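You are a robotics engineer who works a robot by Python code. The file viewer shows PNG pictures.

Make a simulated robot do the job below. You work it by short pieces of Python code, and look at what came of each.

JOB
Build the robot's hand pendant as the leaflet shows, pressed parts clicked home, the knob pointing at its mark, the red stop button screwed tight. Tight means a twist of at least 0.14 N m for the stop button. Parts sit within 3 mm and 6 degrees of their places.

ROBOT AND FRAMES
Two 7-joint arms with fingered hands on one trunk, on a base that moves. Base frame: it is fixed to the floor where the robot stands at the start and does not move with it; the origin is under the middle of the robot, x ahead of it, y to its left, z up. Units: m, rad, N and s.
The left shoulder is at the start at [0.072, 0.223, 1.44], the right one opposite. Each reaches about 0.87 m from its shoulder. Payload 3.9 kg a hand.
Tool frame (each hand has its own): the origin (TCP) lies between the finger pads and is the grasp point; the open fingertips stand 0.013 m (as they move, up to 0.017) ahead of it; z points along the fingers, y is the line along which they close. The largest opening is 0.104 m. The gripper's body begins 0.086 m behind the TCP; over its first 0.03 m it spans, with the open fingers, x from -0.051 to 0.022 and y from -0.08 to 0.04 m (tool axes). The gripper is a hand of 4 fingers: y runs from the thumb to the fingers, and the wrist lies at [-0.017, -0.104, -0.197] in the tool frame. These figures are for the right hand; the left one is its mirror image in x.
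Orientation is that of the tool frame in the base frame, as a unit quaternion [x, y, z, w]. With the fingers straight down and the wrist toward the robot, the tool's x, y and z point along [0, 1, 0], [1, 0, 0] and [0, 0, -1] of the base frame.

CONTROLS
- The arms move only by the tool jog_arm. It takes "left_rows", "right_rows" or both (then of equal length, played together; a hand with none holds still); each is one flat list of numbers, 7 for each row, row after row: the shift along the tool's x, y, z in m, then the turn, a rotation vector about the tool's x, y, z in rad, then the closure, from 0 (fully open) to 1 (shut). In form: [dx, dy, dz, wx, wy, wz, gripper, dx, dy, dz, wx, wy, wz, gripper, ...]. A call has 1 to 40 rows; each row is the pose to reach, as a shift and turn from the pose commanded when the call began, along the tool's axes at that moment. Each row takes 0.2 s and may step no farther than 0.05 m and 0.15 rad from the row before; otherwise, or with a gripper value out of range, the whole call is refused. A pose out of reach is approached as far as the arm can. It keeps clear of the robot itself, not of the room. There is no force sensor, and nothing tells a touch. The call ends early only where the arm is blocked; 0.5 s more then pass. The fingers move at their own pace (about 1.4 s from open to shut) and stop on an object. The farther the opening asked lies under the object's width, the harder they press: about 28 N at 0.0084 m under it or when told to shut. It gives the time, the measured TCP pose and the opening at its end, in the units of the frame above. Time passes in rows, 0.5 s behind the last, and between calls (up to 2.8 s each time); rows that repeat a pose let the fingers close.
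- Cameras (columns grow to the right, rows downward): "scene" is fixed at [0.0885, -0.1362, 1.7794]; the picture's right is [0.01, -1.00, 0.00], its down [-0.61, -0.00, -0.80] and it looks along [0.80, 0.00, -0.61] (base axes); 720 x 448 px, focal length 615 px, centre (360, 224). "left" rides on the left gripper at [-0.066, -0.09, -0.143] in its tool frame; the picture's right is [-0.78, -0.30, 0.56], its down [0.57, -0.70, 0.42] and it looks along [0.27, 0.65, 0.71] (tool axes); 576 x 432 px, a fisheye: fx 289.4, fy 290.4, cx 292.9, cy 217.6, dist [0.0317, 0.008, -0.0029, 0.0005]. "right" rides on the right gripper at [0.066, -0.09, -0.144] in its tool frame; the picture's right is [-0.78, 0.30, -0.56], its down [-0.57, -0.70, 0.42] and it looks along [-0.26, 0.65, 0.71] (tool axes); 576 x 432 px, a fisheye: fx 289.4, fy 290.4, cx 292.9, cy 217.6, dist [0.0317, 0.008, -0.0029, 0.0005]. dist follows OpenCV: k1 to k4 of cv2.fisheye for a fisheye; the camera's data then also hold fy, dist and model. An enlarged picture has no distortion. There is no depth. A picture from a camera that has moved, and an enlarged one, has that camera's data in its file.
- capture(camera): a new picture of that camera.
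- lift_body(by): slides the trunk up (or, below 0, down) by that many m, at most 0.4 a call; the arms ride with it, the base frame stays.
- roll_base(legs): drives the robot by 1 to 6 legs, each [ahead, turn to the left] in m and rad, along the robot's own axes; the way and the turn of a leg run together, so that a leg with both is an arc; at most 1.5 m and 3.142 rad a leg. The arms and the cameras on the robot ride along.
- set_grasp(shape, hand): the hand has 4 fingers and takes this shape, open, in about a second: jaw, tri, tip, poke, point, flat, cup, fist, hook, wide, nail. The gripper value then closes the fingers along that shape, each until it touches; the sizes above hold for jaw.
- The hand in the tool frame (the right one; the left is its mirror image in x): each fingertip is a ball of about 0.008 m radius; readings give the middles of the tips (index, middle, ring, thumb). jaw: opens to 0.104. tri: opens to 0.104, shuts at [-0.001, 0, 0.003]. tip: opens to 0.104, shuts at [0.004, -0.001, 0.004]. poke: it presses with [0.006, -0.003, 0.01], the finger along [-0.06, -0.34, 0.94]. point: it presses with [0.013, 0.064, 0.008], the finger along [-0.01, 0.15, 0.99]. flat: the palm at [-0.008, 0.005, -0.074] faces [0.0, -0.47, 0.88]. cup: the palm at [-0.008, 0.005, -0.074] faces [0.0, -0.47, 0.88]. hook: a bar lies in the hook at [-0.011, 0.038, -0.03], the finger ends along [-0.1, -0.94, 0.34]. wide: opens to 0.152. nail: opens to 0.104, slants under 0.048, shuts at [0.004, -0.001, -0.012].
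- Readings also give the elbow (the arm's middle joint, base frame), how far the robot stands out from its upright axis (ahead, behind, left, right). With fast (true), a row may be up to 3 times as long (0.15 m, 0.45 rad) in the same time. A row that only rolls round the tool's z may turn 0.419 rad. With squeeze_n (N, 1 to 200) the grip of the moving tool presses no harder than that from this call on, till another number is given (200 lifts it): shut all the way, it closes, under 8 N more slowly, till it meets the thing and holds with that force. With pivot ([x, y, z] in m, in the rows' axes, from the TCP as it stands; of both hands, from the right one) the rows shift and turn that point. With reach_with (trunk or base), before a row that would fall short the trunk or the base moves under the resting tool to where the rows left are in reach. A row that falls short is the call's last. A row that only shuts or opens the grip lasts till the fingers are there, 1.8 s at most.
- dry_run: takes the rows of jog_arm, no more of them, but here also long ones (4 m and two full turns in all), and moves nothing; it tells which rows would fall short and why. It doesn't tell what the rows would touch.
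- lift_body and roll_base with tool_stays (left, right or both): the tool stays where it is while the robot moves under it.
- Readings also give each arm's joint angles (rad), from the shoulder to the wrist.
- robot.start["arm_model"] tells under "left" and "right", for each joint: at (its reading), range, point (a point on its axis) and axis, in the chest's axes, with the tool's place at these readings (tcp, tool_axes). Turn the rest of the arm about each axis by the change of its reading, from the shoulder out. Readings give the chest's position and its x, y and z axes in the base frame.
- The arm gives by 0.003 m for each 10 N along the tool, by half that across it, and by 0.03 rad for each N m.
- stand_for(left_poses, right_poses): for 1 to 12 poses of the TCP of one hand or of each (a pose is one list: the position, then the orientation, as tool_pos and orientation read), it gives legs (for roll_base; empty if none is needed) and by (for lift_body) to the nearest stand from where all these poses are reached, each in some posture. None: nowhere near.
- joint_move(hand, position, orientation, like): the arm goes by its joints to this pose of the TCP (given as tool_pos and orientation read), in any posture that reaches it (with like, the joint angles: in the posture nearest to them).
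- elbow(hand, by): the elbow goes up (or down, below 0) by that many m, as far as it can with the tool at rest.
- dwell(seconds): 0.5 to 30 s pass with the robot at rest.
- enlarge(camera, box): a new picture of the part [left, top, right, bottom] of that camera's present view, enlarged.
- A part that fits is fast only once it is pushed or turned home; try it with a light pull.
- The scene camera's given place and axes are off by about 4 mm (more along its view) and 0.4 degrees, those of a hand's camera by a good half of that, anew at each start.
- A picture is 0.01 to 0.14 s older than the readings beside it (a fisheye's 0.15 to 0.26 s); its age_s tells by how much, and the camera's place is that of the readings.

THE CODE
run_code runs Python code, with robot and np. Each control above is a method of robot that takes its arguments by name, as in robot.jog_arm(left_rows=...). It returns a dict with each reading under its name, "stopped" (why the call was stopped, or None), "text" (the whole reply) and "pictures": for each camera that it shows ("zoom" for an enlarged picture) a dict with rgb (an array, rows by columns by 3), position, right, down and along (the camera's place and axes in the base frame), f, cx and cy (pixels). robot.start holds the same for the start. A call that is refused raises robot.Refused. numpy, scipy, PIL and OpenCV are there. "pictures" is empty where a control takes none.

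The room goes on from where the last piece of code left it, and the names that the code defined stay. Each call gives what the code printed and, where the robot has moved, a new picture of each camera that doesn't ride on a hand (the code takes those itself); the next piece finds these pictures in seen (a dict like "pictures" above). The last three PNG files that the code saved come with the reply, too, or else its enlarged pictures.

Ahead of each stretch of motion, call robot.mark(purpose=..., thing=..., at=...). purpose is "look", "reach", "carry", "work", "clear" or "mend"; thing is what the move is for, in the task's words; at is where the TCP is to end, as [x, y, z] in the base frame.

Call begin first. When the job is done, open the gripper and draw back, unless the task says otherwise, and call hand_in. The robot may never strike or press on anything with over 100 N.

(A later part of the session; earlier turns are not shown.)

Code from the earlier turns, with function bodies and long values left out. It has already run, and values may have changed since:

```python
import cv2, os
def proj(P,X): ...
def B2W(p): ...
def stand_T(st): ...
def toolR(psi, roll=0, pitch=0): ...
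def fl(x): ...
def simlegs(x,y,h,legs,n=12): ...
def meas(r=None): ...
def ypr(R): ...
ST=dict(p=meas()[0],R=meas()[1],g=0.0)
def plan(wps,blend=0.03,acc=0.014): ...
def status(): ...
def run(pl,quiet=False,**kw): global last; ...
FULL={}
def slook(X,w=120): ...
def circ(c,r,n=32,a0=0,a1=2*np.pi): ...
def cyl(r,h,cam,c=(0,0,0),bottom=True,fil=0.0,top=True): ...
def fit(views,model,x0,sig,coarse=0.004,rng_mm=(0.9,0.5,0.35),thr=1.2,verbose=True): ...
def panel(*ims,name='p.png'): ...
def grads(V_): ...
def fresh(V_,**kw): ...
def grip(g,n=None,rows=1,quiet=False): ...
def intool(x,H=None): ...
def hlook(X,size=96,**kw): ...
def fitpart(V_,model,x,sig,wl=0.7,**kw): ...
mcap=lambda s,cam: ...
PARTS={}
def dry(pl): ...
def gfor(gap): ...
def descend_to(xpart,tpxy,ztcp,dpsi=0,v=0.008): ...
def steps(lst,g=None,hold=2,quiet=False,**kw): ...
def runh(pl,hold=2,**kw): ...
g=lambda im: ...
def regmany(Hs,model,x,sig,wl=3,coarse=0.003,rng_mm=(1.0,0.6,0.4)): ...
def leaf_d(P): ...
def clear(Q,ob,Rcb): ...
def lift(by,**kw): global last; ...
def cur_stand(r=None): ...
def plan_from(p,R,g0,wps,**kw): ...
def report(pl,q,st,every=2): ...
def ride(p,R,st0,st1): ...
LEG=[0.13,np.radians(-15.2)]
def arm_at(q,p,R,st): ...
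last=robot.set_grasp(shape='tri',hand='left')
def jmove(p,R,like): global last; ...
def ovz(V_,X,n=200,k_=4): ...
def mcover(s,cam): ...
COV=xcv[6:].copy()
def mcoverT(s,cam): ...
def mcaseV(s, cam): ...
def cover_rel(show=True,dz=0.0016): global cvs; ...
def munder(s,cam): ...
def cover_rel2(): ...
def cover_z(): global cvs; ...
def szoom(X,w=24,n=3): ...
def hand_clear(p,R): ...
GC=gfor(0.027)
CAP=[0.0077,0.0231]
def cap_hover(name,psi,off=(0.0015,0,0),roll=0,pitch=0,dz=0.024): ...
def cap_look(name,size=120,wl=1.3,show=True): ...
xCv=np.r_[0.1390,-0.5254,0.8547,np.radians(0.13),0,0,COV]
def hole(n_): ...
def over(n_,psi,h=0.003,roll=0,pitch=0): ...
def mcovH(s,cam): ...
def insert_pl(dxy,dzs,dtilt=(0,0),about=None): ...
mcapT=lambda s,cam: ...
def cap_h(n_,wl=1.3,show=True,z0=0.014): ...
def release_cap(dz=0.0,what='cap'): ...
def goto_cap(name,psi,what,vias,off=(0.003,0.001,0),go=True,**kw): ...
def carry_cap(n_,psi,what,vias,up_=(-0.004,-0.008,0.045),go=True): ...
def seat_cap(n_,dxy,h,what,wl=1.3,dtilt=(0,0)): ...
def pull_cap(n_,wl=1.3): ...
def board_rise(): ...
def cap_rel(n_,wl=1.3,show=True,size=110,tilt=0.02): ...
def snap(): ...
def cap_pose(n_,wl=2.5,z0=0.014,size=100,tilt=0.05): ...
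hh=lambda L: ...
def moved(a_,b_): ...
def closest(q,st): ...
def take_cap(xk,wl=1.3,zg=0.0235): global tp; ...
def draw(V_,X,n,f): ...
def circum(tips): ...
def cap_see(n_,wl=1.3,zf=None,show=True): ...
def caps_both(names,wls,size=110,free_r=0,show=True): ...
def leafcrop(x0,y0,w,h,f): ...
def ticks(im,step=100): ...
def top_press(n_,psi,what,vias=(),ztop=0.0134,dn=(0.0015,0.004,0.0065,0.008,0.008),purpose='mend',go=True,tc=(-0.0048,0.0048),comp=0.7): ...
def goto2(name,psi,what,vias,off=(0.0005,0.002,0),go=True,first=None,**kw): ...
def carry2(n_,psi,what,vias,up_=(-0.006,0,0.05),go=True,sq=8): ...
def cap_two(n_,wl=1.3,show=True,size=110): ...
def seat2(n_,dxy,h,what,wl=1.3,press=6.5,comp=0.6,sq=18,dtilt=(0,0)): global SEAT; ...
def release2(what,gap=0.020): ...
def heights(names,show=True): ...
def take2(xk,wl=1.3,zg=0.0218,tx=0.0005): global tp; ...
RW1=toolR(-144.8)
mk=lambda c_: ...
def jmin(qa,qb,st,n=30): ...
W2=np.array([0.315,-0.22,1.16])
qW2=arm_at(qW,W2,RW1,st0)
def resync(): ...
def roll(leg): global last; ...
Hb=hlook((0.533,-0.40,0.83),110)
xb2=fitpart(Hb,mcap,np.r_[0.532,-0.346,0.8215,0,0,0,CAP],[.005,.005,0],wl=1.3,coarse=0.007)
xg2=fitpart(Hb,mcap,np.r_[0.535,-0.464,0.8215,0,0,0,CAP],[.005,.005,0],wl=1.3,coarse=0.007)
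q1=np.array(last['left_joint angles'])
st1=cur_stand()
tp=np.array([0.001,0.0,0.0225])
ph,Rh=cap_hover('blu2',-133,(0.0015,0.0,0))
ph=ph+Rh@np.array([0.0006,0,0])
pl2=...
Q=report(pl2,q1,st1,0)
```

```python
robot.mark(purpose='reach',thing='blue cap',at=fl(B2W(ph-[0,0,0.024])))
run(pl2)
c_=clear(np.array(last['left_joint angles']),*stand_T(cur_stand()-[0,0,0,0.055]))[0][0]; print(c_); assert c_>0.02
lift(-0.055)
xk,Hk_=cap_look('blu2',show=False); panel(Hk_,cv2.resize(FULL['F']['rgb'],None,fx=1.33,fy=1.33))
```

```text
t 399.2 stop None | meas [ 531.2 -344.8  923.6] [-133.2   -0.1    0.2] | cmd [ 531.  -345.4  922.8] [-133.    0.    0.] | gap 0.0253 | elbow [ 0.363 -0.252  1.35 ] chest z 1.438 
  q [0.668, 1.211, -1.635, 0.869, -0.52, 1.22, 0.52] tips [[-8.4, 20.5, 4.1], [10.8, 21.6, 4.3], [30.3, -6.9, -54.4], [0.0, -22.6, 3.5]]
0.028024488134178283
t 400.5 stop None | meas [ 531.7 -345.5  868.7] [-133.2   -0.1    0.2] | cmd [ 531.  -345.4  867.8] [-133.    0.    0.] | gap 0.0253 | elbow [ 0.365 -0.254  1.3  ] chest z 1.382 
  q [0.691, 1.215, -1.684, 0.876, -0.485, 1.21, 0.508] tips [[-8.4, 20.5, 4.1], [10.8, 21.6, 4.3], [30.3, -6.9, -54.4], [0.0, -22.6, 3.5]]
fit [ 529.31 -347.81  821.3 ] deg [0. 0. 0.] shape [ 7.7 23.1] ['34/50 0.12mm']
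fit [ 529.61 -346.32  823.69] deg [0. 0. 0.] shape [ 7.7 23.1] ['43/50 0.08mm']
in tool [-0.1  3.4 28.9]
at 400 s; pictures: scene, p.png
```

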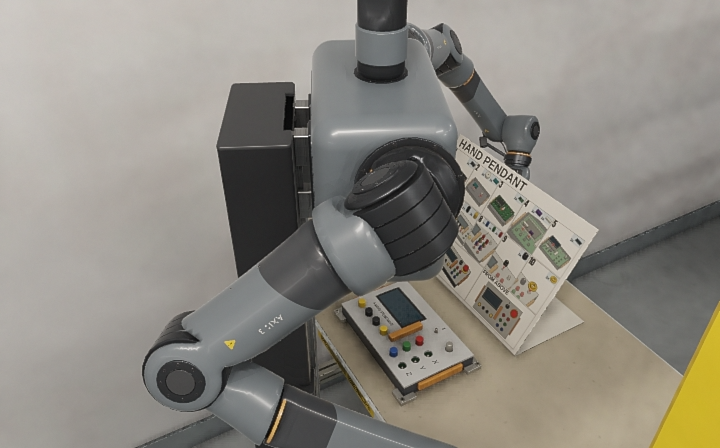

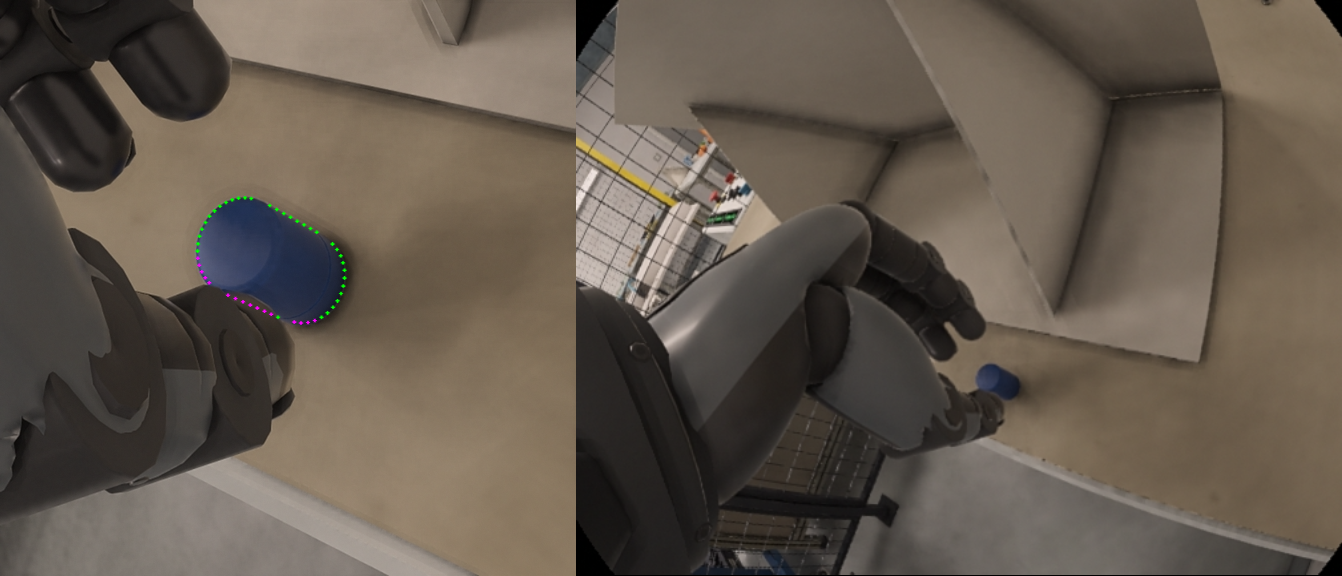

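```python
def take3(xk,wl=1.3,zg=0.0218,tx=0.0005):
    global tp
    zt=xk[2]; e=ST['p'][2]-meas()[0][2]
    runh(descend_to(xk,(tx,0.0),zt+zg-0.3*e,v=0.008),hold=0,quiet=True)
    grip(1.0,7)
    c,r_=circum(np.array(last['left_fingertips'])); z=meas()[0][2]-zt; print('circum',(c*1000).round(1),'r %.1f'%(r_*1000),'zg %.1f'%(z*1000))
    H2=hlook(xk[:3]+[0,0,0.012],100); x2=fitpart(H2,mcap,xk,[.003,.003,0,0,.05,.05],wl=wl,coarse=0.002,rng_mm=(1.2,0.8,0.4)); print('foot in tool',(intool(x2)[0]*1000).round(1))
    tp=np.r_[0.5*(c+[0.0,0]),0.5*(z+zg)+0.0005]; return 0.0125<r_<0.0155,H2
x0=xk.copy(); x0[2]=0.823
xk=fitpart(fresh(Hk_),mcap,x0,[.005,.005,0],wl=1.3,coarse=0.003,rng_mm=(1.2,0.6,0.4))
ok,H2=take3(xk); panel(H2)
st2=cur_stand(); q2=np.array(last['left_joint angles'])
def carry_back(n_,psi,ystart,dz,go=False):
    pt,Rt=over(n_,psi,0.005)
    p0=ST['p']+([0,0,dz] if not go else 0); ps0=ypr(ST['R'])[0]
    pl=plan_from(p0,ST['R'],1,[((0.554,0.7*ystart+0.3*-0.385,0.99),toolR(0.7*ps0+0.3*-160),1,0.045),((0.548,0.3*ystart+0.7*-0.39,1.165),toolR(0.2*ps0+0.8*-160),1,0.045),((0.39,-0.43,1.165),toolR(-160),1,0.045),((0.24,-0.52,1.0),toolR(0.5*(psi-160)),1,0.045),(pt+[0.003,0.002,0.028],Rt,1,0.04),(pt,Rt,1,0.012)],blend=0.05)
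    Q=report(pl,np.array(last['left_joint angles']),cur_stand()+([0,0,0,dz] if not go else 0),0)
    print('cap to leaflet %.3f'%min(leaf_d(p_+R_@tp)-0.008 for p_,R_,_ in pl)); return pl
pl=carry_back('zR',-165,-0.346,0.055)
```

```text
fit [ 529.54 -346.77  823.  ] deg [0. 0. 0.] shape [ 7.7 23.1] ['42/50 0.09mm']
t 403.2 stop None | meas [ 530.4 -344.8  843.5] [-133.2   -0.1    0.2] | cmd [ 528.5 -346.3  844.2] [-133.    0.    0.] | gap 0.0048 | elbow [ 0.361 -0.266  1.278] chest z 1.382 
  q [0.66, 1.134, -1.684, 0.773, -0.464, 1.216, 0.473] tips [[-8.2, 9.6, 3.7], [11.2, 11.8, 4.7], [30.2, -7.5, -55.3], [-0.5, -14.1, 3.5]]
circum [2.7 0. ] r 14.5 zg 20.5
fit [ 529.28 -345.03  823.  ] deg [ 0.   -1.72 -0.14] shape [ 7.7 23.1] ['12/50 0.10mm']
foot in tool [-0.6  1.  20.5]
rows 25 min leaf 0.040 wall 0.171 margin 0.38 maxerr 0.0000 maxdq 0.19 end [ 0.77  0.68 -1.93  1.77 -1.74  0.54  1.81]
cap to leaflet 0.050
at 403 s; pictures: scene, p.png
```

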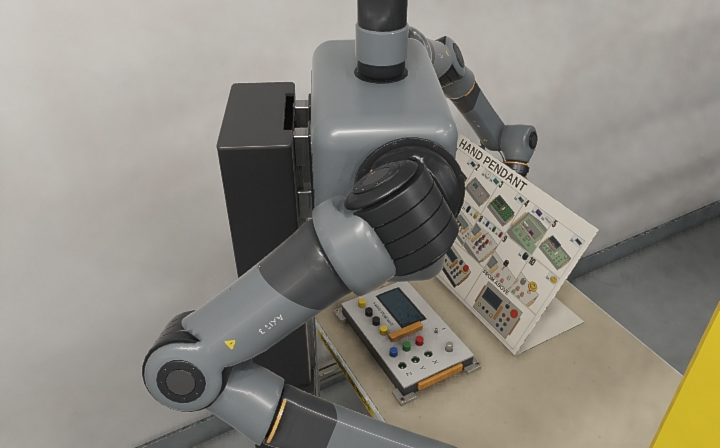

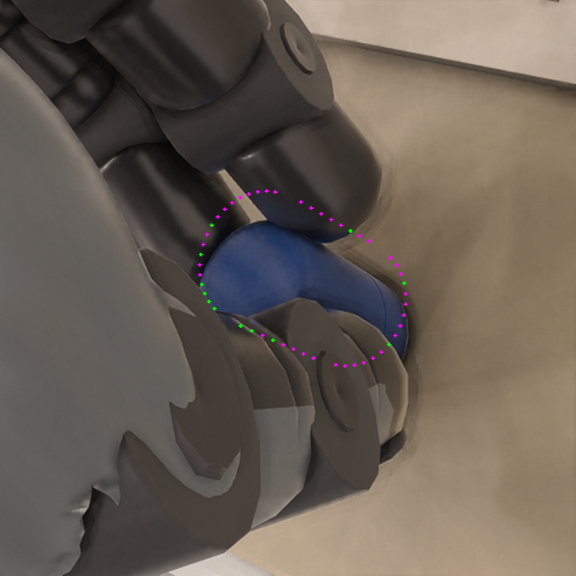

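```python
tp=np.array([0.0012,0.0,0.0222])
robot.mark(purpose='carry',thing='blue cap',at=fl(B2W(hole('zR')+[0,0,0.0125])))
lift(0.055)
pl=carry_back('zR',-165,-0.346,0,go=True); print(dry(pl))
runh(pl,squeeze_n=8)
ft,tl=cap_two('zR')
```

```text
t 404.5 stop None | meas [ 529.9 -346.1  899.1] [-133.2   -0.2    0.3] | cmd [ 528.5 -346.3  899.2] [-133.    0.    0.] | gap 0.0046 | elbow [ 0.362 -0.265  1.332] chest z 1.4372 
  q [0.658, 1.138, -1.679, 0.78, -0.469, 1.215, 0.476] tips [[-8.2, 9.6, 3.7], [11.2, 11.8, 4.7], [30.7, -5.6, -64.7], [0.4, -13.4, 3.4]]
rows 25 min leaf 0.040 wall 0.172 margin 0.38 maxerr 0.0000 maxdq 0.19 end [ 0.76  0.69 -1.93  1.78 -1.74  0.55  1.81]
cap to leaflet 0.049
every row is in reach
t 409.9 stop None | meas [  81.6 -603.7  879.1] [-165.2   -0.2    0.1] | cmd [  82.2 -605.2  880.5] [-165.    0.    0.] | gap 0.0044 | elbow [ 0.371 -0.374  1.266] chest z 1.4367 
  q [0.749, 0.689, -1.915, 1.777, -1.752, 0.564, 1.81] tips [[-7.4, 9.0, 3.4], [10.5, 10.3, 4.1], [30.7, -5.6, -64.7], [0.4, -13.4, 3.4]]
fit [ 138.56 -524.64  853.8 ] deg [ 0.01 -0.01 -0.06] shape [159.8  249.7   23.9   54.8   60.11 112.15   8.55   8.     3.99] ['35/340 0.08mm', '53/340 0.07mm']
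fit [ 138.81 -524.94  854.7 ] deg [0.14 0.   0.  ] shape [159.8  249.7   23.9   54.8   60.11 112.15   8.55   8.     3.99] ['121/340 0.17mm']
tips prior [-0.22 -1.51  3.14] tool [ 2.3 -0.2] r 13.3 | foot [0.98 0.57 3.66] tilt [ 0.8 -0.7] [22, 12]
at 410 s; pictures: scene, p.png
```

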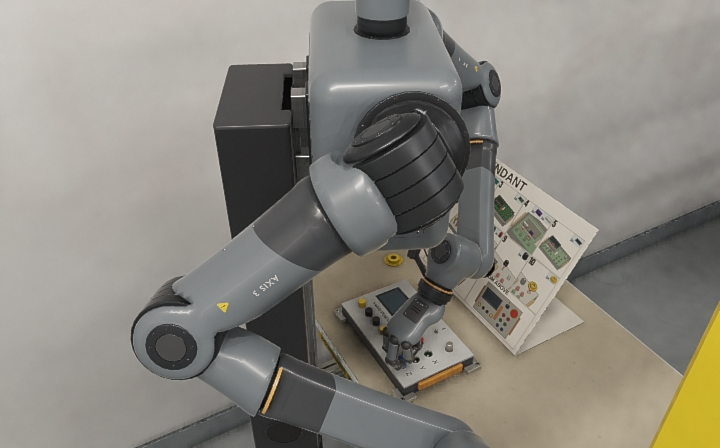

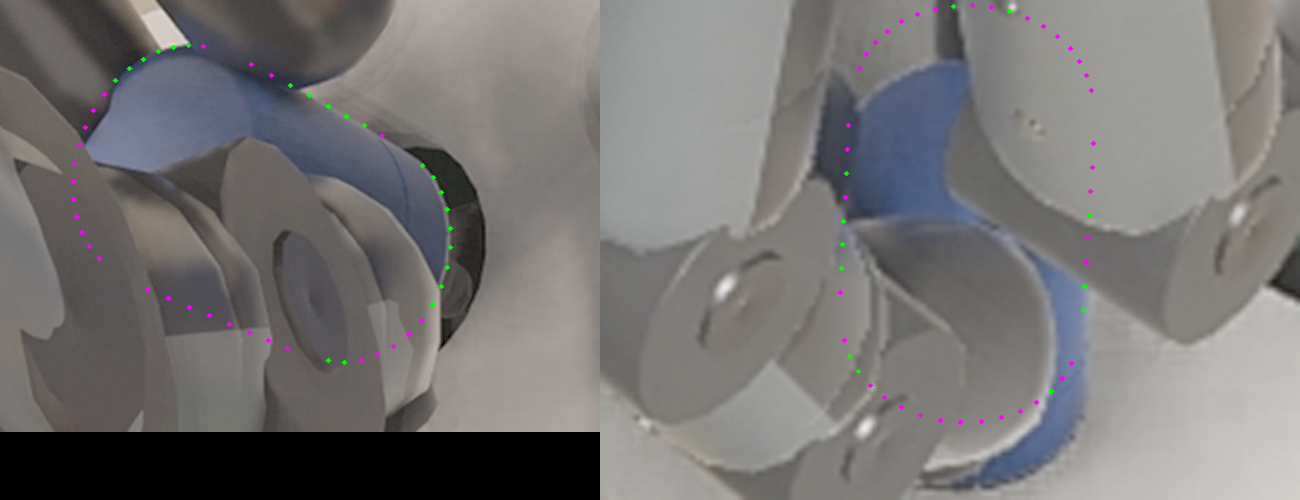

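```python
def cap_two(n_,wl=1.3,show=True,size=110,init=None):
    """held cap's foot relative to the hole, from both cameras"""
    xt=hole(n_); p,R=meas()
    Hs=[hlook(xt+[0,0.0,0.010],size),hlook(p+R@np.array([-0.04,-0.01,0.02]),150)]
    Hr,T=regmany(Hs,mcover,xCv,(.003,.003,.001,.004,.002,.002),wl=2.5,coarse=0.004,rng_mm=(1.0,0.6,0.4,0.3))
    S=regmany([slook(xt)],mcover,xCv,(.001,.001,0,.002,0,0),wl=2.5,coarse=0.001)[0][0]
    tips=np.array(last['left_fingertips']); c,r_=circum(tips); x0=T(np.r_[p+R@np.r_[c-[0.001,0],tp[2]],0,0,0,CAP]); x0[3:6]=0
    def blank(V_):
        Q=fresh(V_,wl=wl); gx,gy=grads(Q); m=np.ones(gx.shape[:2],np.float32); k_=Q['f']/((xt-Q['position'])@Q['along'])/1000
        cv2.polylines(m,[np.round(proj(Q,circ(xt,COV[6],80)[0])).astype(np.int32)],True,0,max(3,int(0.9*k_))); Q['gx']=gx*m[...,None]; Q['gy']=gy*m[...,None]; return Q
    best=None
    for dz in((0.001,-0.0005,-0.002,-0.0035) if init is None else (0,)):
        Q=[blank(Hr[0]),blank(S)]; xi=x0+np.r_[0,0,dz,np.zeros(5)]
        if init is not None: xi[:3]=xt+np.array(init)/1000
        x=fit(Q,mcap,xi,[.003,.003,.003,0,.04,.04,0,0],coarse=0.001,rng_mm=(1.2,0.8,0.5,0.4),verbose=False); n=[int(q['ov'][-1][1].sum()) for q in Q]
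        print('   ',((x[:3]-xt)*1000).round(2),np.degrees(x[4:6]).round(1),n)
        if best is None or sum(n)>best[0]: best=(sum(n),x,Q)
    _,x,Q=best
    print('tips prior',((x0[:3]-xt)*1000).round(2),'tool',(c*1000).round(1),'r %.1f'%(r_*1000),'| foot',((x[:3]-xt)*1000).round(2),'tilt',np.degrees(x[4:6]).round(1))
    if show: panel(ovz(Q[0],xt+[0,0,0.010],300,2),ovz(Q[1],xt+[0,0,0.010],150,5))
    return (x[:3]-xt)*1000,np.degrees(x[4:6])
ft,tl=cap_two('zR')
```

```text
fit [ 138.59 -524.62  853.86] deg [ 0.   -0.   -0.07] shape [159.8  249.7   23.9   54.8   60.11 112.15   8.55   8.     3.99] ['36/340 0.08mm', '54/340 0.07mm']
fit [ 138.79 -524.96  854.7 ] deg [0.15 0.   0.  ] shape [159.8  249.7   23.9   54.8   60.11 112.15   8.55   8.     3.99] ['124/340 0.18mm']
    [1.09 0.67 3.8 ] [ 1.3 -0.8] [18, 15]
    [ 0.4  -0.21  2.04] [ 1.2 -1.4] [22, 14]
    [-0.08 -0.72  0.84] [ 2.2 -2. ] [22, 24]
    [-0.52 -1.62 -0.93] [ 2.1 -3. ] [20, 18]
tips prior [-0.49 -0.57  3.11] tool [ 2.3 -0.2] r 13.3 | foot [-0.08 -0.72  0.84] tilt [ 2.2 -2. ]
at 410 s; pictures: p.png
```

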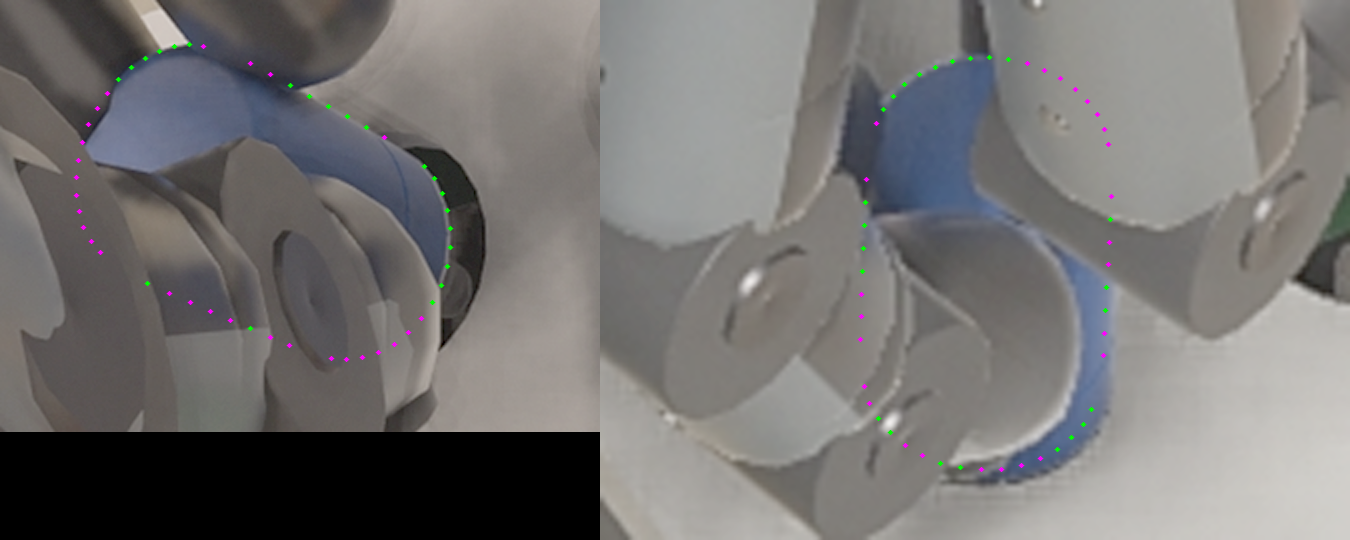

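```python
tp=np.array([0.0012,0.0,0.0245])
ims=seat2('zR',(0.0,1.1),0.6,'blue cap',press=7.5,dtilt=(-1.8,2.1))
panel(*ims)
```

```text
t 412.4 stop None | meas [  85.8 -601.8  867.1] [-165.1    1.2   -2.5] | cmd [  86.6 -600.5  862.3] [-165.     1.2   -2.5] | gap 0.0061 | elbow [ 0.361 -0.362  1.262] chest z 1.4368 
  q [0.693, 0.716, -1.904, 1.719, -1.62, 0.529, 1.599] tips [[-7.8, 9.8, 2.7], [11.4, 12.3, 4.0], [30.7, -5.6, -64.7], [-0.1, -10.9, 1.5]]
deflection 4.8 mm off seat [ 2.8  1.5 -2.7]
fit [ 139.61 -524.46  854.51] deg [ 0.04 -0.04 -0.14] shape [159.8  249.7   23.9   54.8   60.11 112.15   8.55   8.     3.99] ['22/340 0.08mm', '53/340 0.07mm']
fit [ 138.82 -524.9   854.7 ] deg [0.12 0.   0.  ] shape [159.8  249.7   23.9   54.8   60.11 112.15   8.55   8.     3.99] ['122/340 0.18mm']
zR top rel. hole [ 0.79 -0.43 13.07] tilt [1.5 2. ] [11, 15]
at 412 s; pictures: scene, p.png
```

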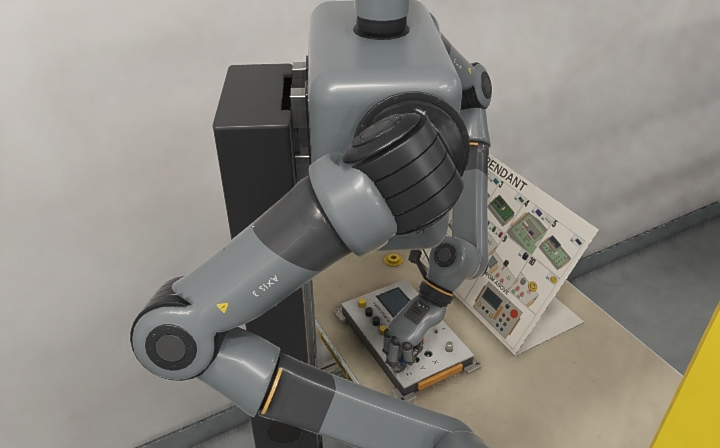

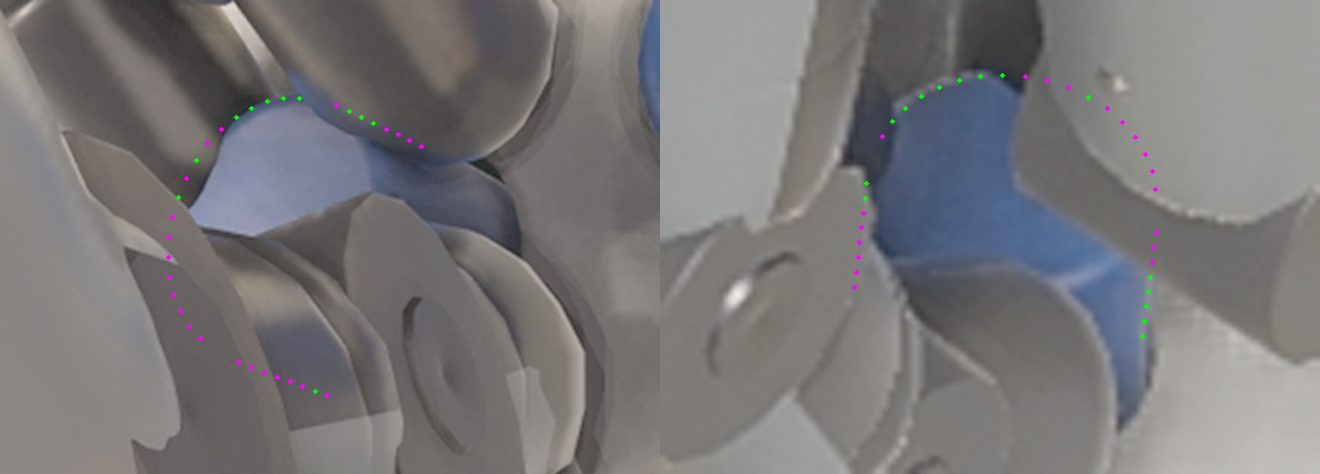

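```python
steps([[-1.3,-0.7,-0.5],[-2.6,-1.4,-1.2]],hold=2)
print('deflection %.1f mm'%((meas()[0][2]-ST['p'][2])*1000),'off seat',((meas()[0]-SEAT[0])*1000).round(1))
panel(*cap_pose('zR',1.3))
```

```text
t 413.2 stop None | meas [  85.5 -602.2  867. ] [-165.1    1.1   -2.2] | cmd [  84.  -601.9  861.1] [-165.     1.2   -2.5] | gap 0.0061 | elbow [ 0.362 -0.362  1.26 ] chest z 1.4368 
  q [0.696, 0.71, -1.906, 1.719, -1.632, 0.529, 1.618] tips [[-6.7, 7.3, 3.6], [11.4, 12.3, 4.0], [30.7, -5.6, -64.7], [-0.1, -10.9, 1.5]]
deflection 5.9 mm off seat [ 2.4  1.1 -2.8]
fit [ 139.6  -524.53  854.79] deg [ 0.01 -0.02 -0.03] shape [159.8  249.7   23.9   54.8   60.11 112.15   8.55   8.     3.99] ['20/340 0.09mm', '56/340 0.07mm']
fit [ 138.79 -524.94  854.7 ] deg [0.14 0.   0.  ] shape [159.8  249.7   23.9   54.8   60.11 112.15   8.55   8.     3.99] ['122/340 0.19mm']
zR top rel. hole [ 0.17  0.22 12.72] tilt [-1.9 -0.9] [16, 15]
at 413 s; pictures: scene, p.png
```

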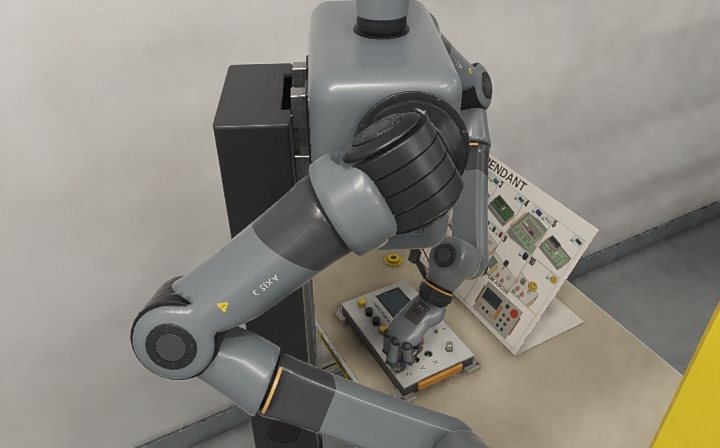

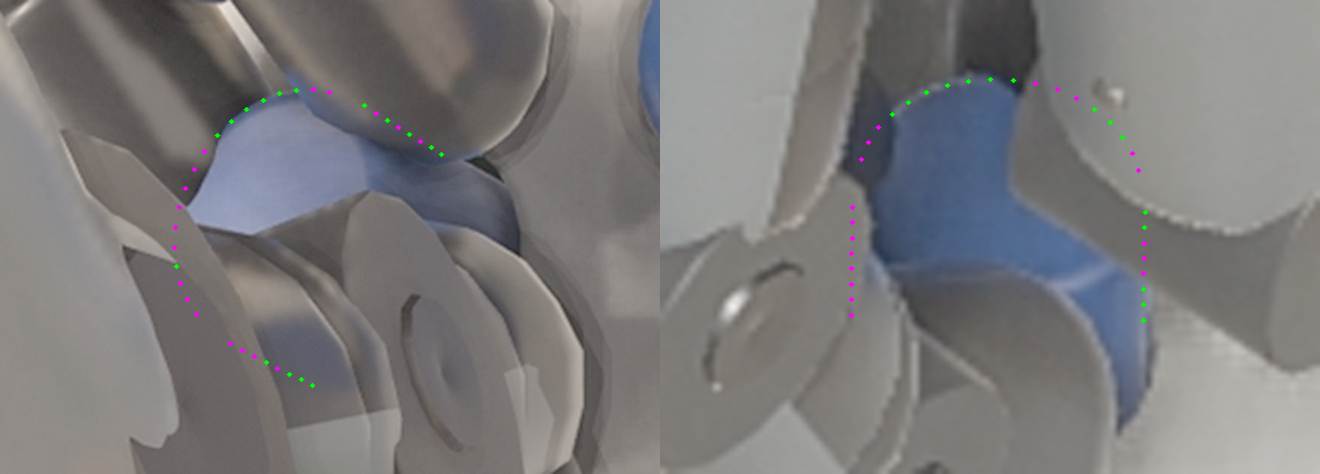

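```python
pm_,_=meas(); p1=np.r_[pm_[:2]-[0.0005,0.0003],pm_[2]+0.0003]; Rb=ST['R']
robot.mark(purpose='clear',thing='blue cap',at=fl(B2W(p1+[0,0,0.03])))
run([(p1,Rb,1),(p1,Rb,gfor(0.020))],quiet=True)
st1=cur_stand(); q1=np.array(last['left_joint angles'])
ph,Rh=cap_hover('grn2',-150,(0.0,0.0,0)); ph=ph+Rh@np.array([0.0006,0,0])
pl=plan([(ST['p']+[0.002,0.001,0.03],Rb,gfor(0.022),0.025),((0.24,-0.52,1.0),toolR(-162),GC,0.045),((0.39,-0.45,1.16),toolR(-160),GC,0.045),((0.55,-0.44,1.16),toolR(-158),GC,0.045),((0.553,-0.458,0.99),toolR(-152),GC,0.045),(ph+[0,0,0.045],Rh,GC,0.04)],blend=0.05)
Q=report(pl,q1,st1,0); print(dry(pl),clear(Q[-1],*stand_T(st1-[0,0,0,0.045])))
assert clear(Q,*stand_T(st1))[0].min()>0.035
robot.mark(purpose='reach',thing='green cap',at=fl(B2W(ph-[0,0,0.024])))
run(pl)
im=heights(['zL','zR'])
c_=clear(np.array(last['left_joint angles']),*stand_T(cur_stand()-[0,0,0,0.045]))[0][0]; print(c_); assert c_>0.02
lift(-0.045)
xk,Hk_=cap_look('grn2',show=False); panel(Hk_,im)
```

```text
rows 23 min leaf 0.040 wall 0.178 margin 0.39 maxerr 0.0000 maxdq 0.19 end [ 0.83  0.98 -1.69  0.81 -0.69  1.26  0.56]
every row is in reach (array([0.0601]), array([0.3045]))
t 419.9 stop None | meas [ 533.4 -463.1  911.8] [-150.2    0.2   -0.1] | cmd [ 534.2 -463.5  912.8] [-150.    0.    0.] | gap 0.0256 | elbow [ 0.393 -0.318  1.33 ] chest z 1.4355 
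  q [0.82, 0.988, -1.66, 0.824, -0.716, 1.26, 0.56] tips [[-9.4, 21.3, 3.3], [11.0, 20.6, 4.2], [30.4, -7.1, -54.4], [-0.1, -21.9, 3.3]]
fit [ 138.81 -524.98  854.7 ] deg [0.16 0.   0.  ] shape [159.8  249.7   23.9   54.8   60.11 112.15   8.55   8.     3.99] ['172/340 0.14mm']
zL top over cover 13.11 [ 0.2  -0.14] 18
fit [ 138.82 -524.97  854.7 ] deg [0.17 0.   0.  ] shape [159.8  249.7   23.9   54.8   60.11 112.15   8.55   8.     3.99] ['147/340 0.15mm']
zR top over cover 13.15 [ 0.29 -0.21] 18
0.06033457426885217
t 421.1 stop None | meas [ 532.5 -462.7  867.3] [-150.2    0.2    0. ] | cmd [ 534.2 -463.5  867.8] [-150.    0.    0.] | gap 0.0256 | elbow [ 0.394 -0.321  1.292] chest z 1.3939 
  q [0.829, 0.986, -1.684, 0.824, -0.695, 1.253, 0.553] tips [[-9.4, 21.3, 3.3], [11.0, 20.6, 4.2], [30.4, -7.1, -54.4], [-0.1, -21.9, 3.3]]
fit [ 533.98 -464.39  821.3 ] deg [0. 0. 0.] shape [ 7.7 23.1] ['37/50 0.09mm']
fit [ 534.37 -463.58  822.66] deg [0. 0. 0.] shape [ 7.7 23.1] ['40/50 0.07mm']
in tool [ 2.1 -0.5 27.5]
at 421 s; pictures: scene, p.png
```

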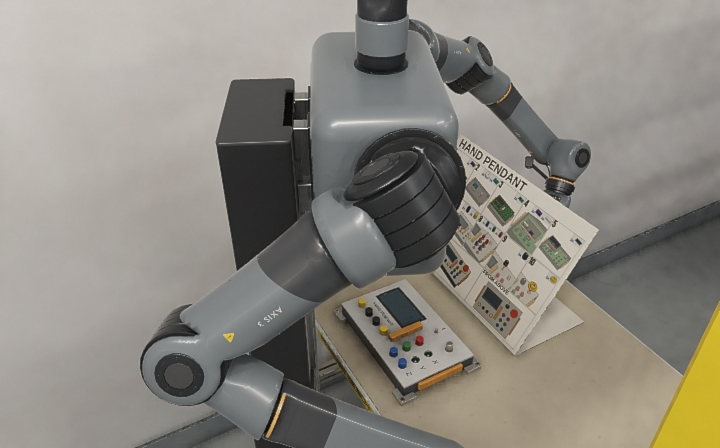

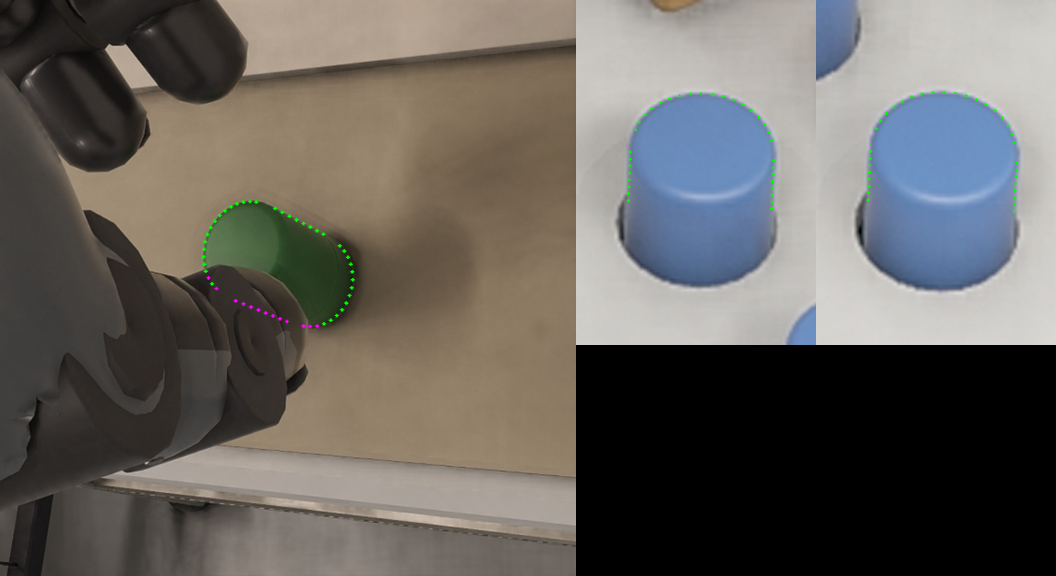

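```python
x0=xk.copy(); x0[2]=0.8217
xk=fitpart(fresh(Hk_),mcap,x0,[.005,.005,0],wl=1.3,coarse=0.003,rng_mm=(1.2,0.6,0.4))
ok,H2=take3(xk)
if ok:
    tp=np.array([0.0012,0.0,0.0232])
    robot.mark(purpose='carry',thing='green cap',at=fl(B2W(hole('yR')+[0,0,0.0125])))
    lift(0.045)
    pt,Rt=over('yR',-182,0.005)
    pl=plan([((0.553,-0.458,0.99),toolR(-153),1,0.045),((0.548,-0.45,1.165),toolR(-158),1,0.045),((0.39,-0.46,1.165),toolR(-163),1,0.045),((0.25,-0.53,1.0),toolR(-172),1,0.045),(pt+[0.003,0.002,0.028],Rt,1,0.04),(pt,Rt,1,0.012)],blend=0.05)
    Q=report(pl,np.array(last['left_joint angles']),cur_stand(),0); cc_=min(leaf_d(p_+R_@tp)-0.008 for p_,R_,_ in pl); print(cc_,dry(pl))
    assert clear(Q,*stand_T(cur_stand()))[0].min()>0.035 and cc_>0.035
    runh(pl,squeeze_n=8)
    ft,tl=cap_two('yR')
```

```text
fit [ 534.1  -464.16  821.7 ] deg [0. 0. 0.] shape [ 7.7 23.1] ['39/50 0.09mm']
t 423.5 stop None | meas [ 535.5 -463.6  843.8] [-150.2    0.2    0. ] | cmd [ 535.6 -464.5  843.9] [-150.    0.    0.] | gap 0.0062 | elbow [ 0.387 -0.338  1.266] chest z 1.3939 
  q [0.798, 0.89, -1.689, 0.681, -0.672, 1.272, 0.503] tips [[-8.1, 9.5, 4.3], [10.8, 12.2, 4.8], [29.7, -6.9, -55.9], [-0.6, -13.6, 3.1]]
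circum [2.9 0.3] r 14.3 zg 22.1
fit [ 536.66 -463.44  821.7 ] deg [ 0.   -0.06  0.9 ] shape [ 7.7 23.1] ['29/50 0.07mm']
foot in tool [ 0.4 -1.1 22.1]
t 424.7 stop None | meas [ 535.3 -464.2  889. ] [-150.2    0.     0. ] | cmd [ 535.6 -464.5  888.9] [-150.    0.    0.] | gap 0.0059 | elbow [ 0.39  -0.338  1.31 ] chest z 1.4354 
  q [0.806, 0.902, -1.703, 0.7, -0.663, 1.265, 0.506] tips [[-8.1, 9.7, 3.7], [10.7, 11.3, 4.0], [29.8, -5.1, -63.9], [-0.6, -13.6, 3.1]]
rows 24 min leaf 0.038 wall 0.184 margin 0.42 maxerr 0.0000 maxdq 0.19 end [ 0.83  0.64 -1.92  1.71 -1.57  0.74  1.47]
0.04905682419640988 every row is in reach
t 430.0 stop None | meas [ 111.9 -603.7  880.7] [177.8  -0.2   0.2] | cmd [ 112.4 -605.1  881.5] [178.   0.   0.] | gap 0.0065 | elbow [ 0.38  -0.398  1.271] chest z 1.4358 
  q [0.813, 0.649, -1.906, 1.709, -1.592, 0.754, 1.473] tips [[-8.1, 9.7, 3.7], [10.7, 11.3, 4.0], [30.5, -3.9, -64.2], [0.1, -13.0, 2.5]]
fit [ 139.61 -524.95  854.36] deg [ 0.05 -0.14 -0.12] shape [159.8  249.7   23.9   54.8   60.11 112.15   8.55   8.     3.99] ['38/340 0.09mm', '69/340 0.10mm']
fit [ 138.84 -524.92  854.7 ] deg [0.13 0.   0.  ] shape [159.8  249.7   23.9   54.8   60.11 112.15   8.55   8.     3.99] ['157/340 0.16mm']
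    [-0.21  0.65  4.24] [-1.4 -1.4] [24, 14]
    [-0.96  0.22  2.47] [ 1.  -3.1] [24, 12]
    [-1.27 -0.03  1.77] [ 1.  -3.6] [23, 16]
    [-2.26 -0.75 -0.14] [ 0.1 -4.8] [22, 16]
tips prior [-2.24 -0.18  3.  ] tool [2.1 0.6] r 13.7 | foot [-1.27 -0.03  1.77] tilt [ 1.  -3.6]
at 430 s; pictures: scene, p.png
```

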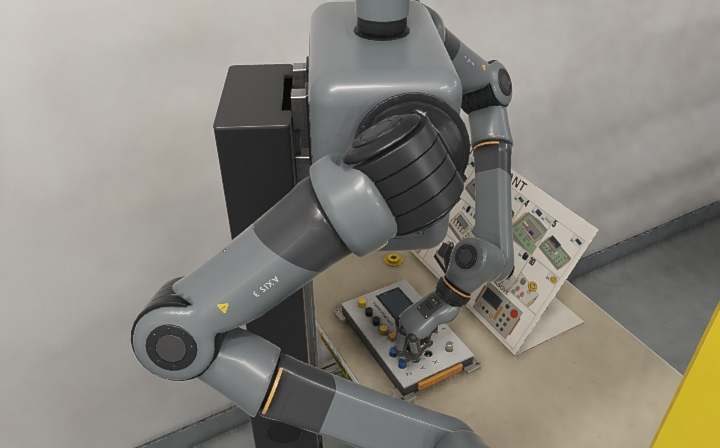

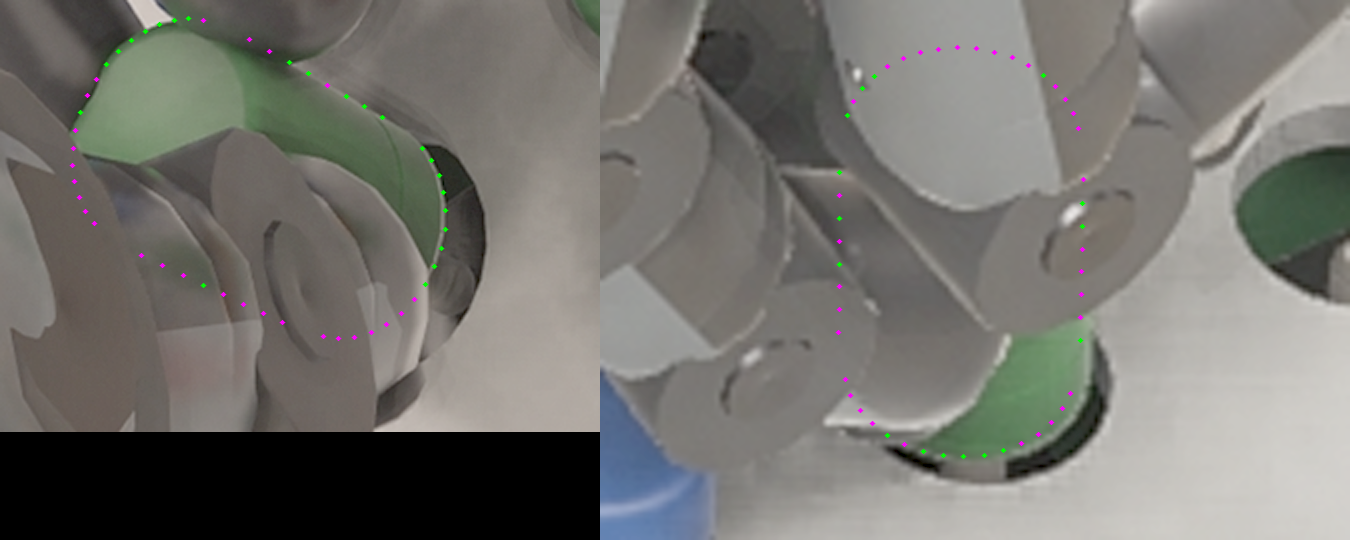

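```python
tp=np.array([0.0008,-0.0005,0.0245])
ims=seat2('yR',(1.2,0.0),1.8,'green cap',press=8,comp=0.3,dtilt=(-0.8,3.2))
panel(*ims)
```

```text
t 431.9 stop None | meas [ 113.2 -604.4  870. ] [178.    0.9  -3. ] | cmd [ 116.9 -603.3  861.7] [178.    0.9  -3.2] | gap 0.0079 | elbow [ 0.37  -0.383  1.261] chest z 1.4361 
  q [0.759, 0.661, -1.878, 1.642, -1.492, 0.763, 1.309] tips [[-6.9, 7.4, 3.3], [11.1, 11.2, 2.2], [29.0, -5.2, -64.0], [-0.3, -12.1, 2.4]]
deflection 8.3 mm off seat [-1.8  0.3  0.3]
fit [ 138.9  -524.43  854.05] deg [ 0.05 -0.06 -0.05] shape [159.8  249.7   23.9   54.8   60.11 112.15   8.55   8.     3.99] ['31/340 0.11mm', '64/340 0.08mm']
fit [ 138.74 -525.    854.7 ] deg [0.13 0.   0.  ] shape [159.8  249.7   23.9   54.8   60.11 112.15   8.55   8.     3.99] ['136/340 0.16mm']
yR top rel. hole [-0.53 -1.54 12.42] tilt [1.4 1.1] [16, 9]
at 432 s; pictures: scene, p.png
```

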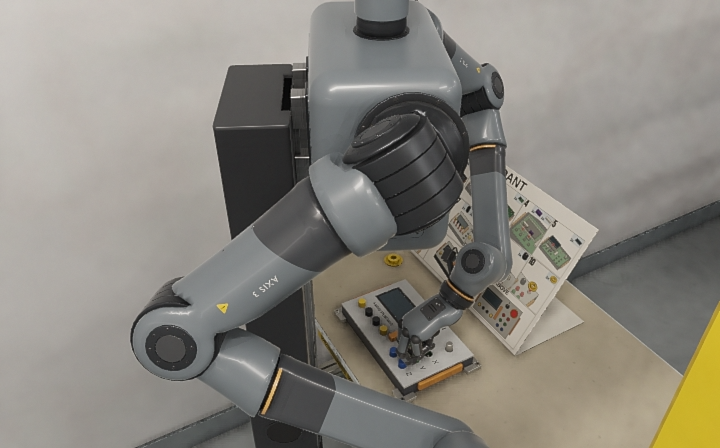

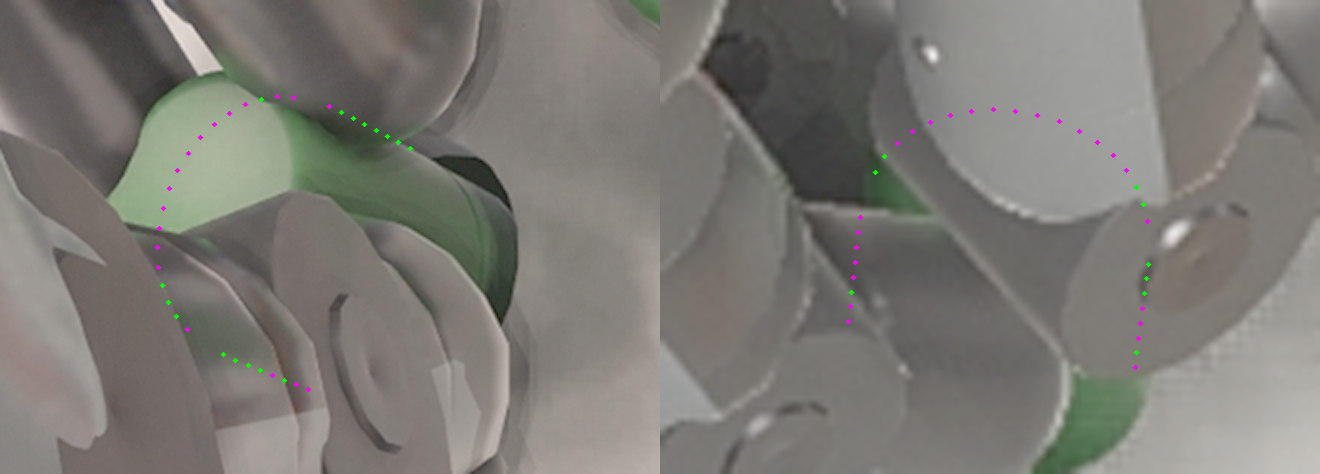

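```python
xt=hole('yR'); p,R=meas()
Hs=[hlook(xt+[0,0.0,0.008],100),hlook(p+R@np.array([-0.04,-0.01,0.02]),150)]
Hr,T=regmany(Hs,mcover,xCv,(.003,.003,.001,.004,.002,.002),wl=2.5,coarse=0.004,rng_mm=(1.0,0.6,0.4,0.3))
S=regmany([slook(xt)],mcover,xCv,(.001,.001,0,.002,0,0),wl=2.5,coarse=0.001)[0][0]
tips=np.array(last['left_fingertips']); TB=np.array([T(np.r_[p+R@t_,0,0,0])[:3] for t_ in tips]); print('tips rel hole',((TB-xt)*1000).round(1),((circum(TB)[0]-xt[:2])*1000).round(1))
def mcapR(s,cam):
    az=np.arctan2(cam[1],cam[0]); r=s[0]
    return cyl(r,s[1]-0.0045,cam,c=(0,0,0.0045),fil=0.001,bottom=False)+[circ([0,0,0.0043],r,14,az-1.0,az+1.2)]+[circ([0,0,s[1]-0.0004],r-0.0003,10,az-0.8,az+0.9)]
for z in(-0.003,-0.0045,-0.006):
    Q=[fresh(Hr[0],wl=1.3)]; x=fit(Q,mcapR,np.r_[xt+[-0.0008,-0.0005,z],0,0,0,CAP],[.002,.002,0,0,.06,.06,0,0],coarse=0.003,rng_mm=(1.2,0.8,0.5,0.4),verbose=False)
    print(((x[:3]-xt)*1000).round(2),np.degrees(x[4:6]).round(1),int(Q[0]['ov'][-1][1].sum()))
    if z==-0.0045: im=ovz(Q[0],xt+[0,0,0.008],400,2)
panel(im,g(cv2.resize(szoom(xt+[0,0,0.008],30,3),None,fx=1.3,fy=1.3)))
```

```text
fit [ 138.85 -524.42  853.96] deg [ 0.07 -0.07 -0.02] shape [159.8  249.7   23.9   54.8   60.11 112.15   8.55   8.     3.99] ['27/340 0.10mm', '63/340 0.09mm']
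fit [ 138.73 -524.99  854.7 ] deg [0.13 0.   0.  ] shape [159.8  249.7   23.9   54.8   60.11 112.15   8.55   8.     3.99] ['136/340 0.16mm']
tips rel hole [[ -7.    6.7  13. ]
 [-11.3 -11.1  14.5]
 [  8.1 -28.7  80. ]
 [ 12.3  -0.5  12.9]] [-0.1 -4.4]
[ 1.24  1.01 -3.  ] [-2.8 -1. ] 22
[-0.2   0.66 -4.5 ] [-1.5  0.6] 20
[-0.93  0.38 -6.  ] [ 0.7 -1.1] 20
at 432 s; pictures: p.png
```

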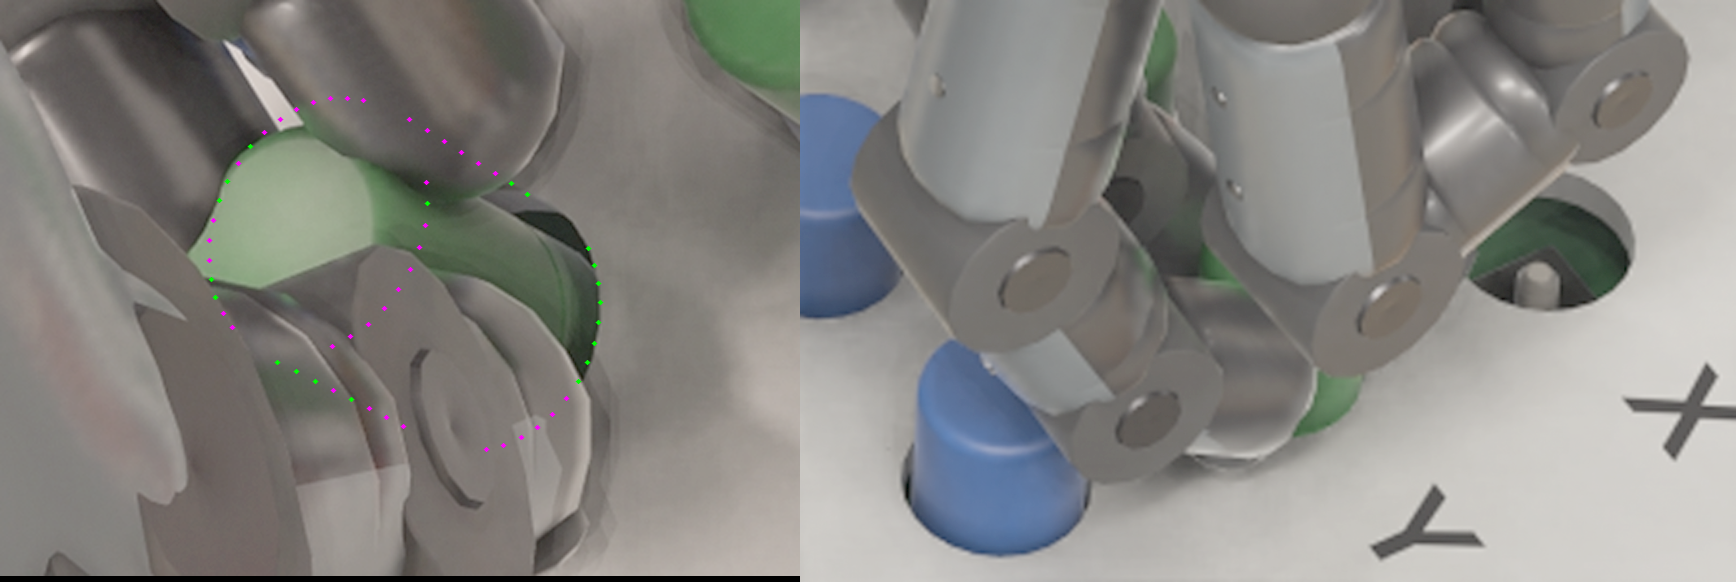

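```python
pm_,_=meas(); R0_=ST['R']; base=np.r_[pm_[:2]+[0.0005,-0.0008],pm_[2]+0.0006]
robot.mark(purpose='mend',thing='green cap',at=fl(B2W(base+[0,0.003,-0.005])))
run([(0.5*(ST['p']+base),R0_,1),(base,R0_,1),(base+[0.0001,0.0015,0.0008],R0_,1),(base+[0.0002,0.0029,0.0008],R0_,1),(base+[0.0002,0.0029,-0.0012],R0_,1),(base+[0.0002,0.0029,-0.0032],R0_,1),(base+[0.0002,0.0029,-0.0050],R0_,1),(base+[0.0002,0.0029,-0.0050],R0_,1)],squeeze_n=10)
print('deflection %.1f mm'%((meas()[0][2]-ST['p'][2])*1000))
panel(*cap_pose('yR',1.3))
```

```text
t 433.7 stop None | meas [ 113.3 -604.2  871.3] [178.    1.1  -2.9] | cmd [ 113.9 -602.3  865.6] [178.    0.9  -3.2] | gap 0.0058 | elbow [ 0.371 -0.386  1.262] chest z 1.436 
  q [0.761, 0.663, -1.881, 1.651, -1.501, 0.759, 1.321] tips [[-6.7, 7.8, 4.0], [11.3, 11.2, 5.2], [29.0, -5.2, -64.0], [0.6, -12.5, 3.1]]
deflection 5.7 mm
fit [ 139.61 -525.68  854.56] deg [ 0.07 -0.11 -0.09] shape [159.8  249.7   23.9   54.8   60.11 112.15   8.55   8.     3.99] ['24/340 0.08mm', '67/340 0.09mm']
fit [ 138.71 -524.95  854.7 ] deg [0.12 0.   0.  ] shape [159.8  249.7   23.9   54.8   60.11 112.15   8.55   8.     3.99] ['146/340 0.18mm']
yR top rel. hole [-0.28  0.52 13.55] tilt [-2.4 -0.4] [15, 10]
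at 434 s; pictures: scene, p.png
```

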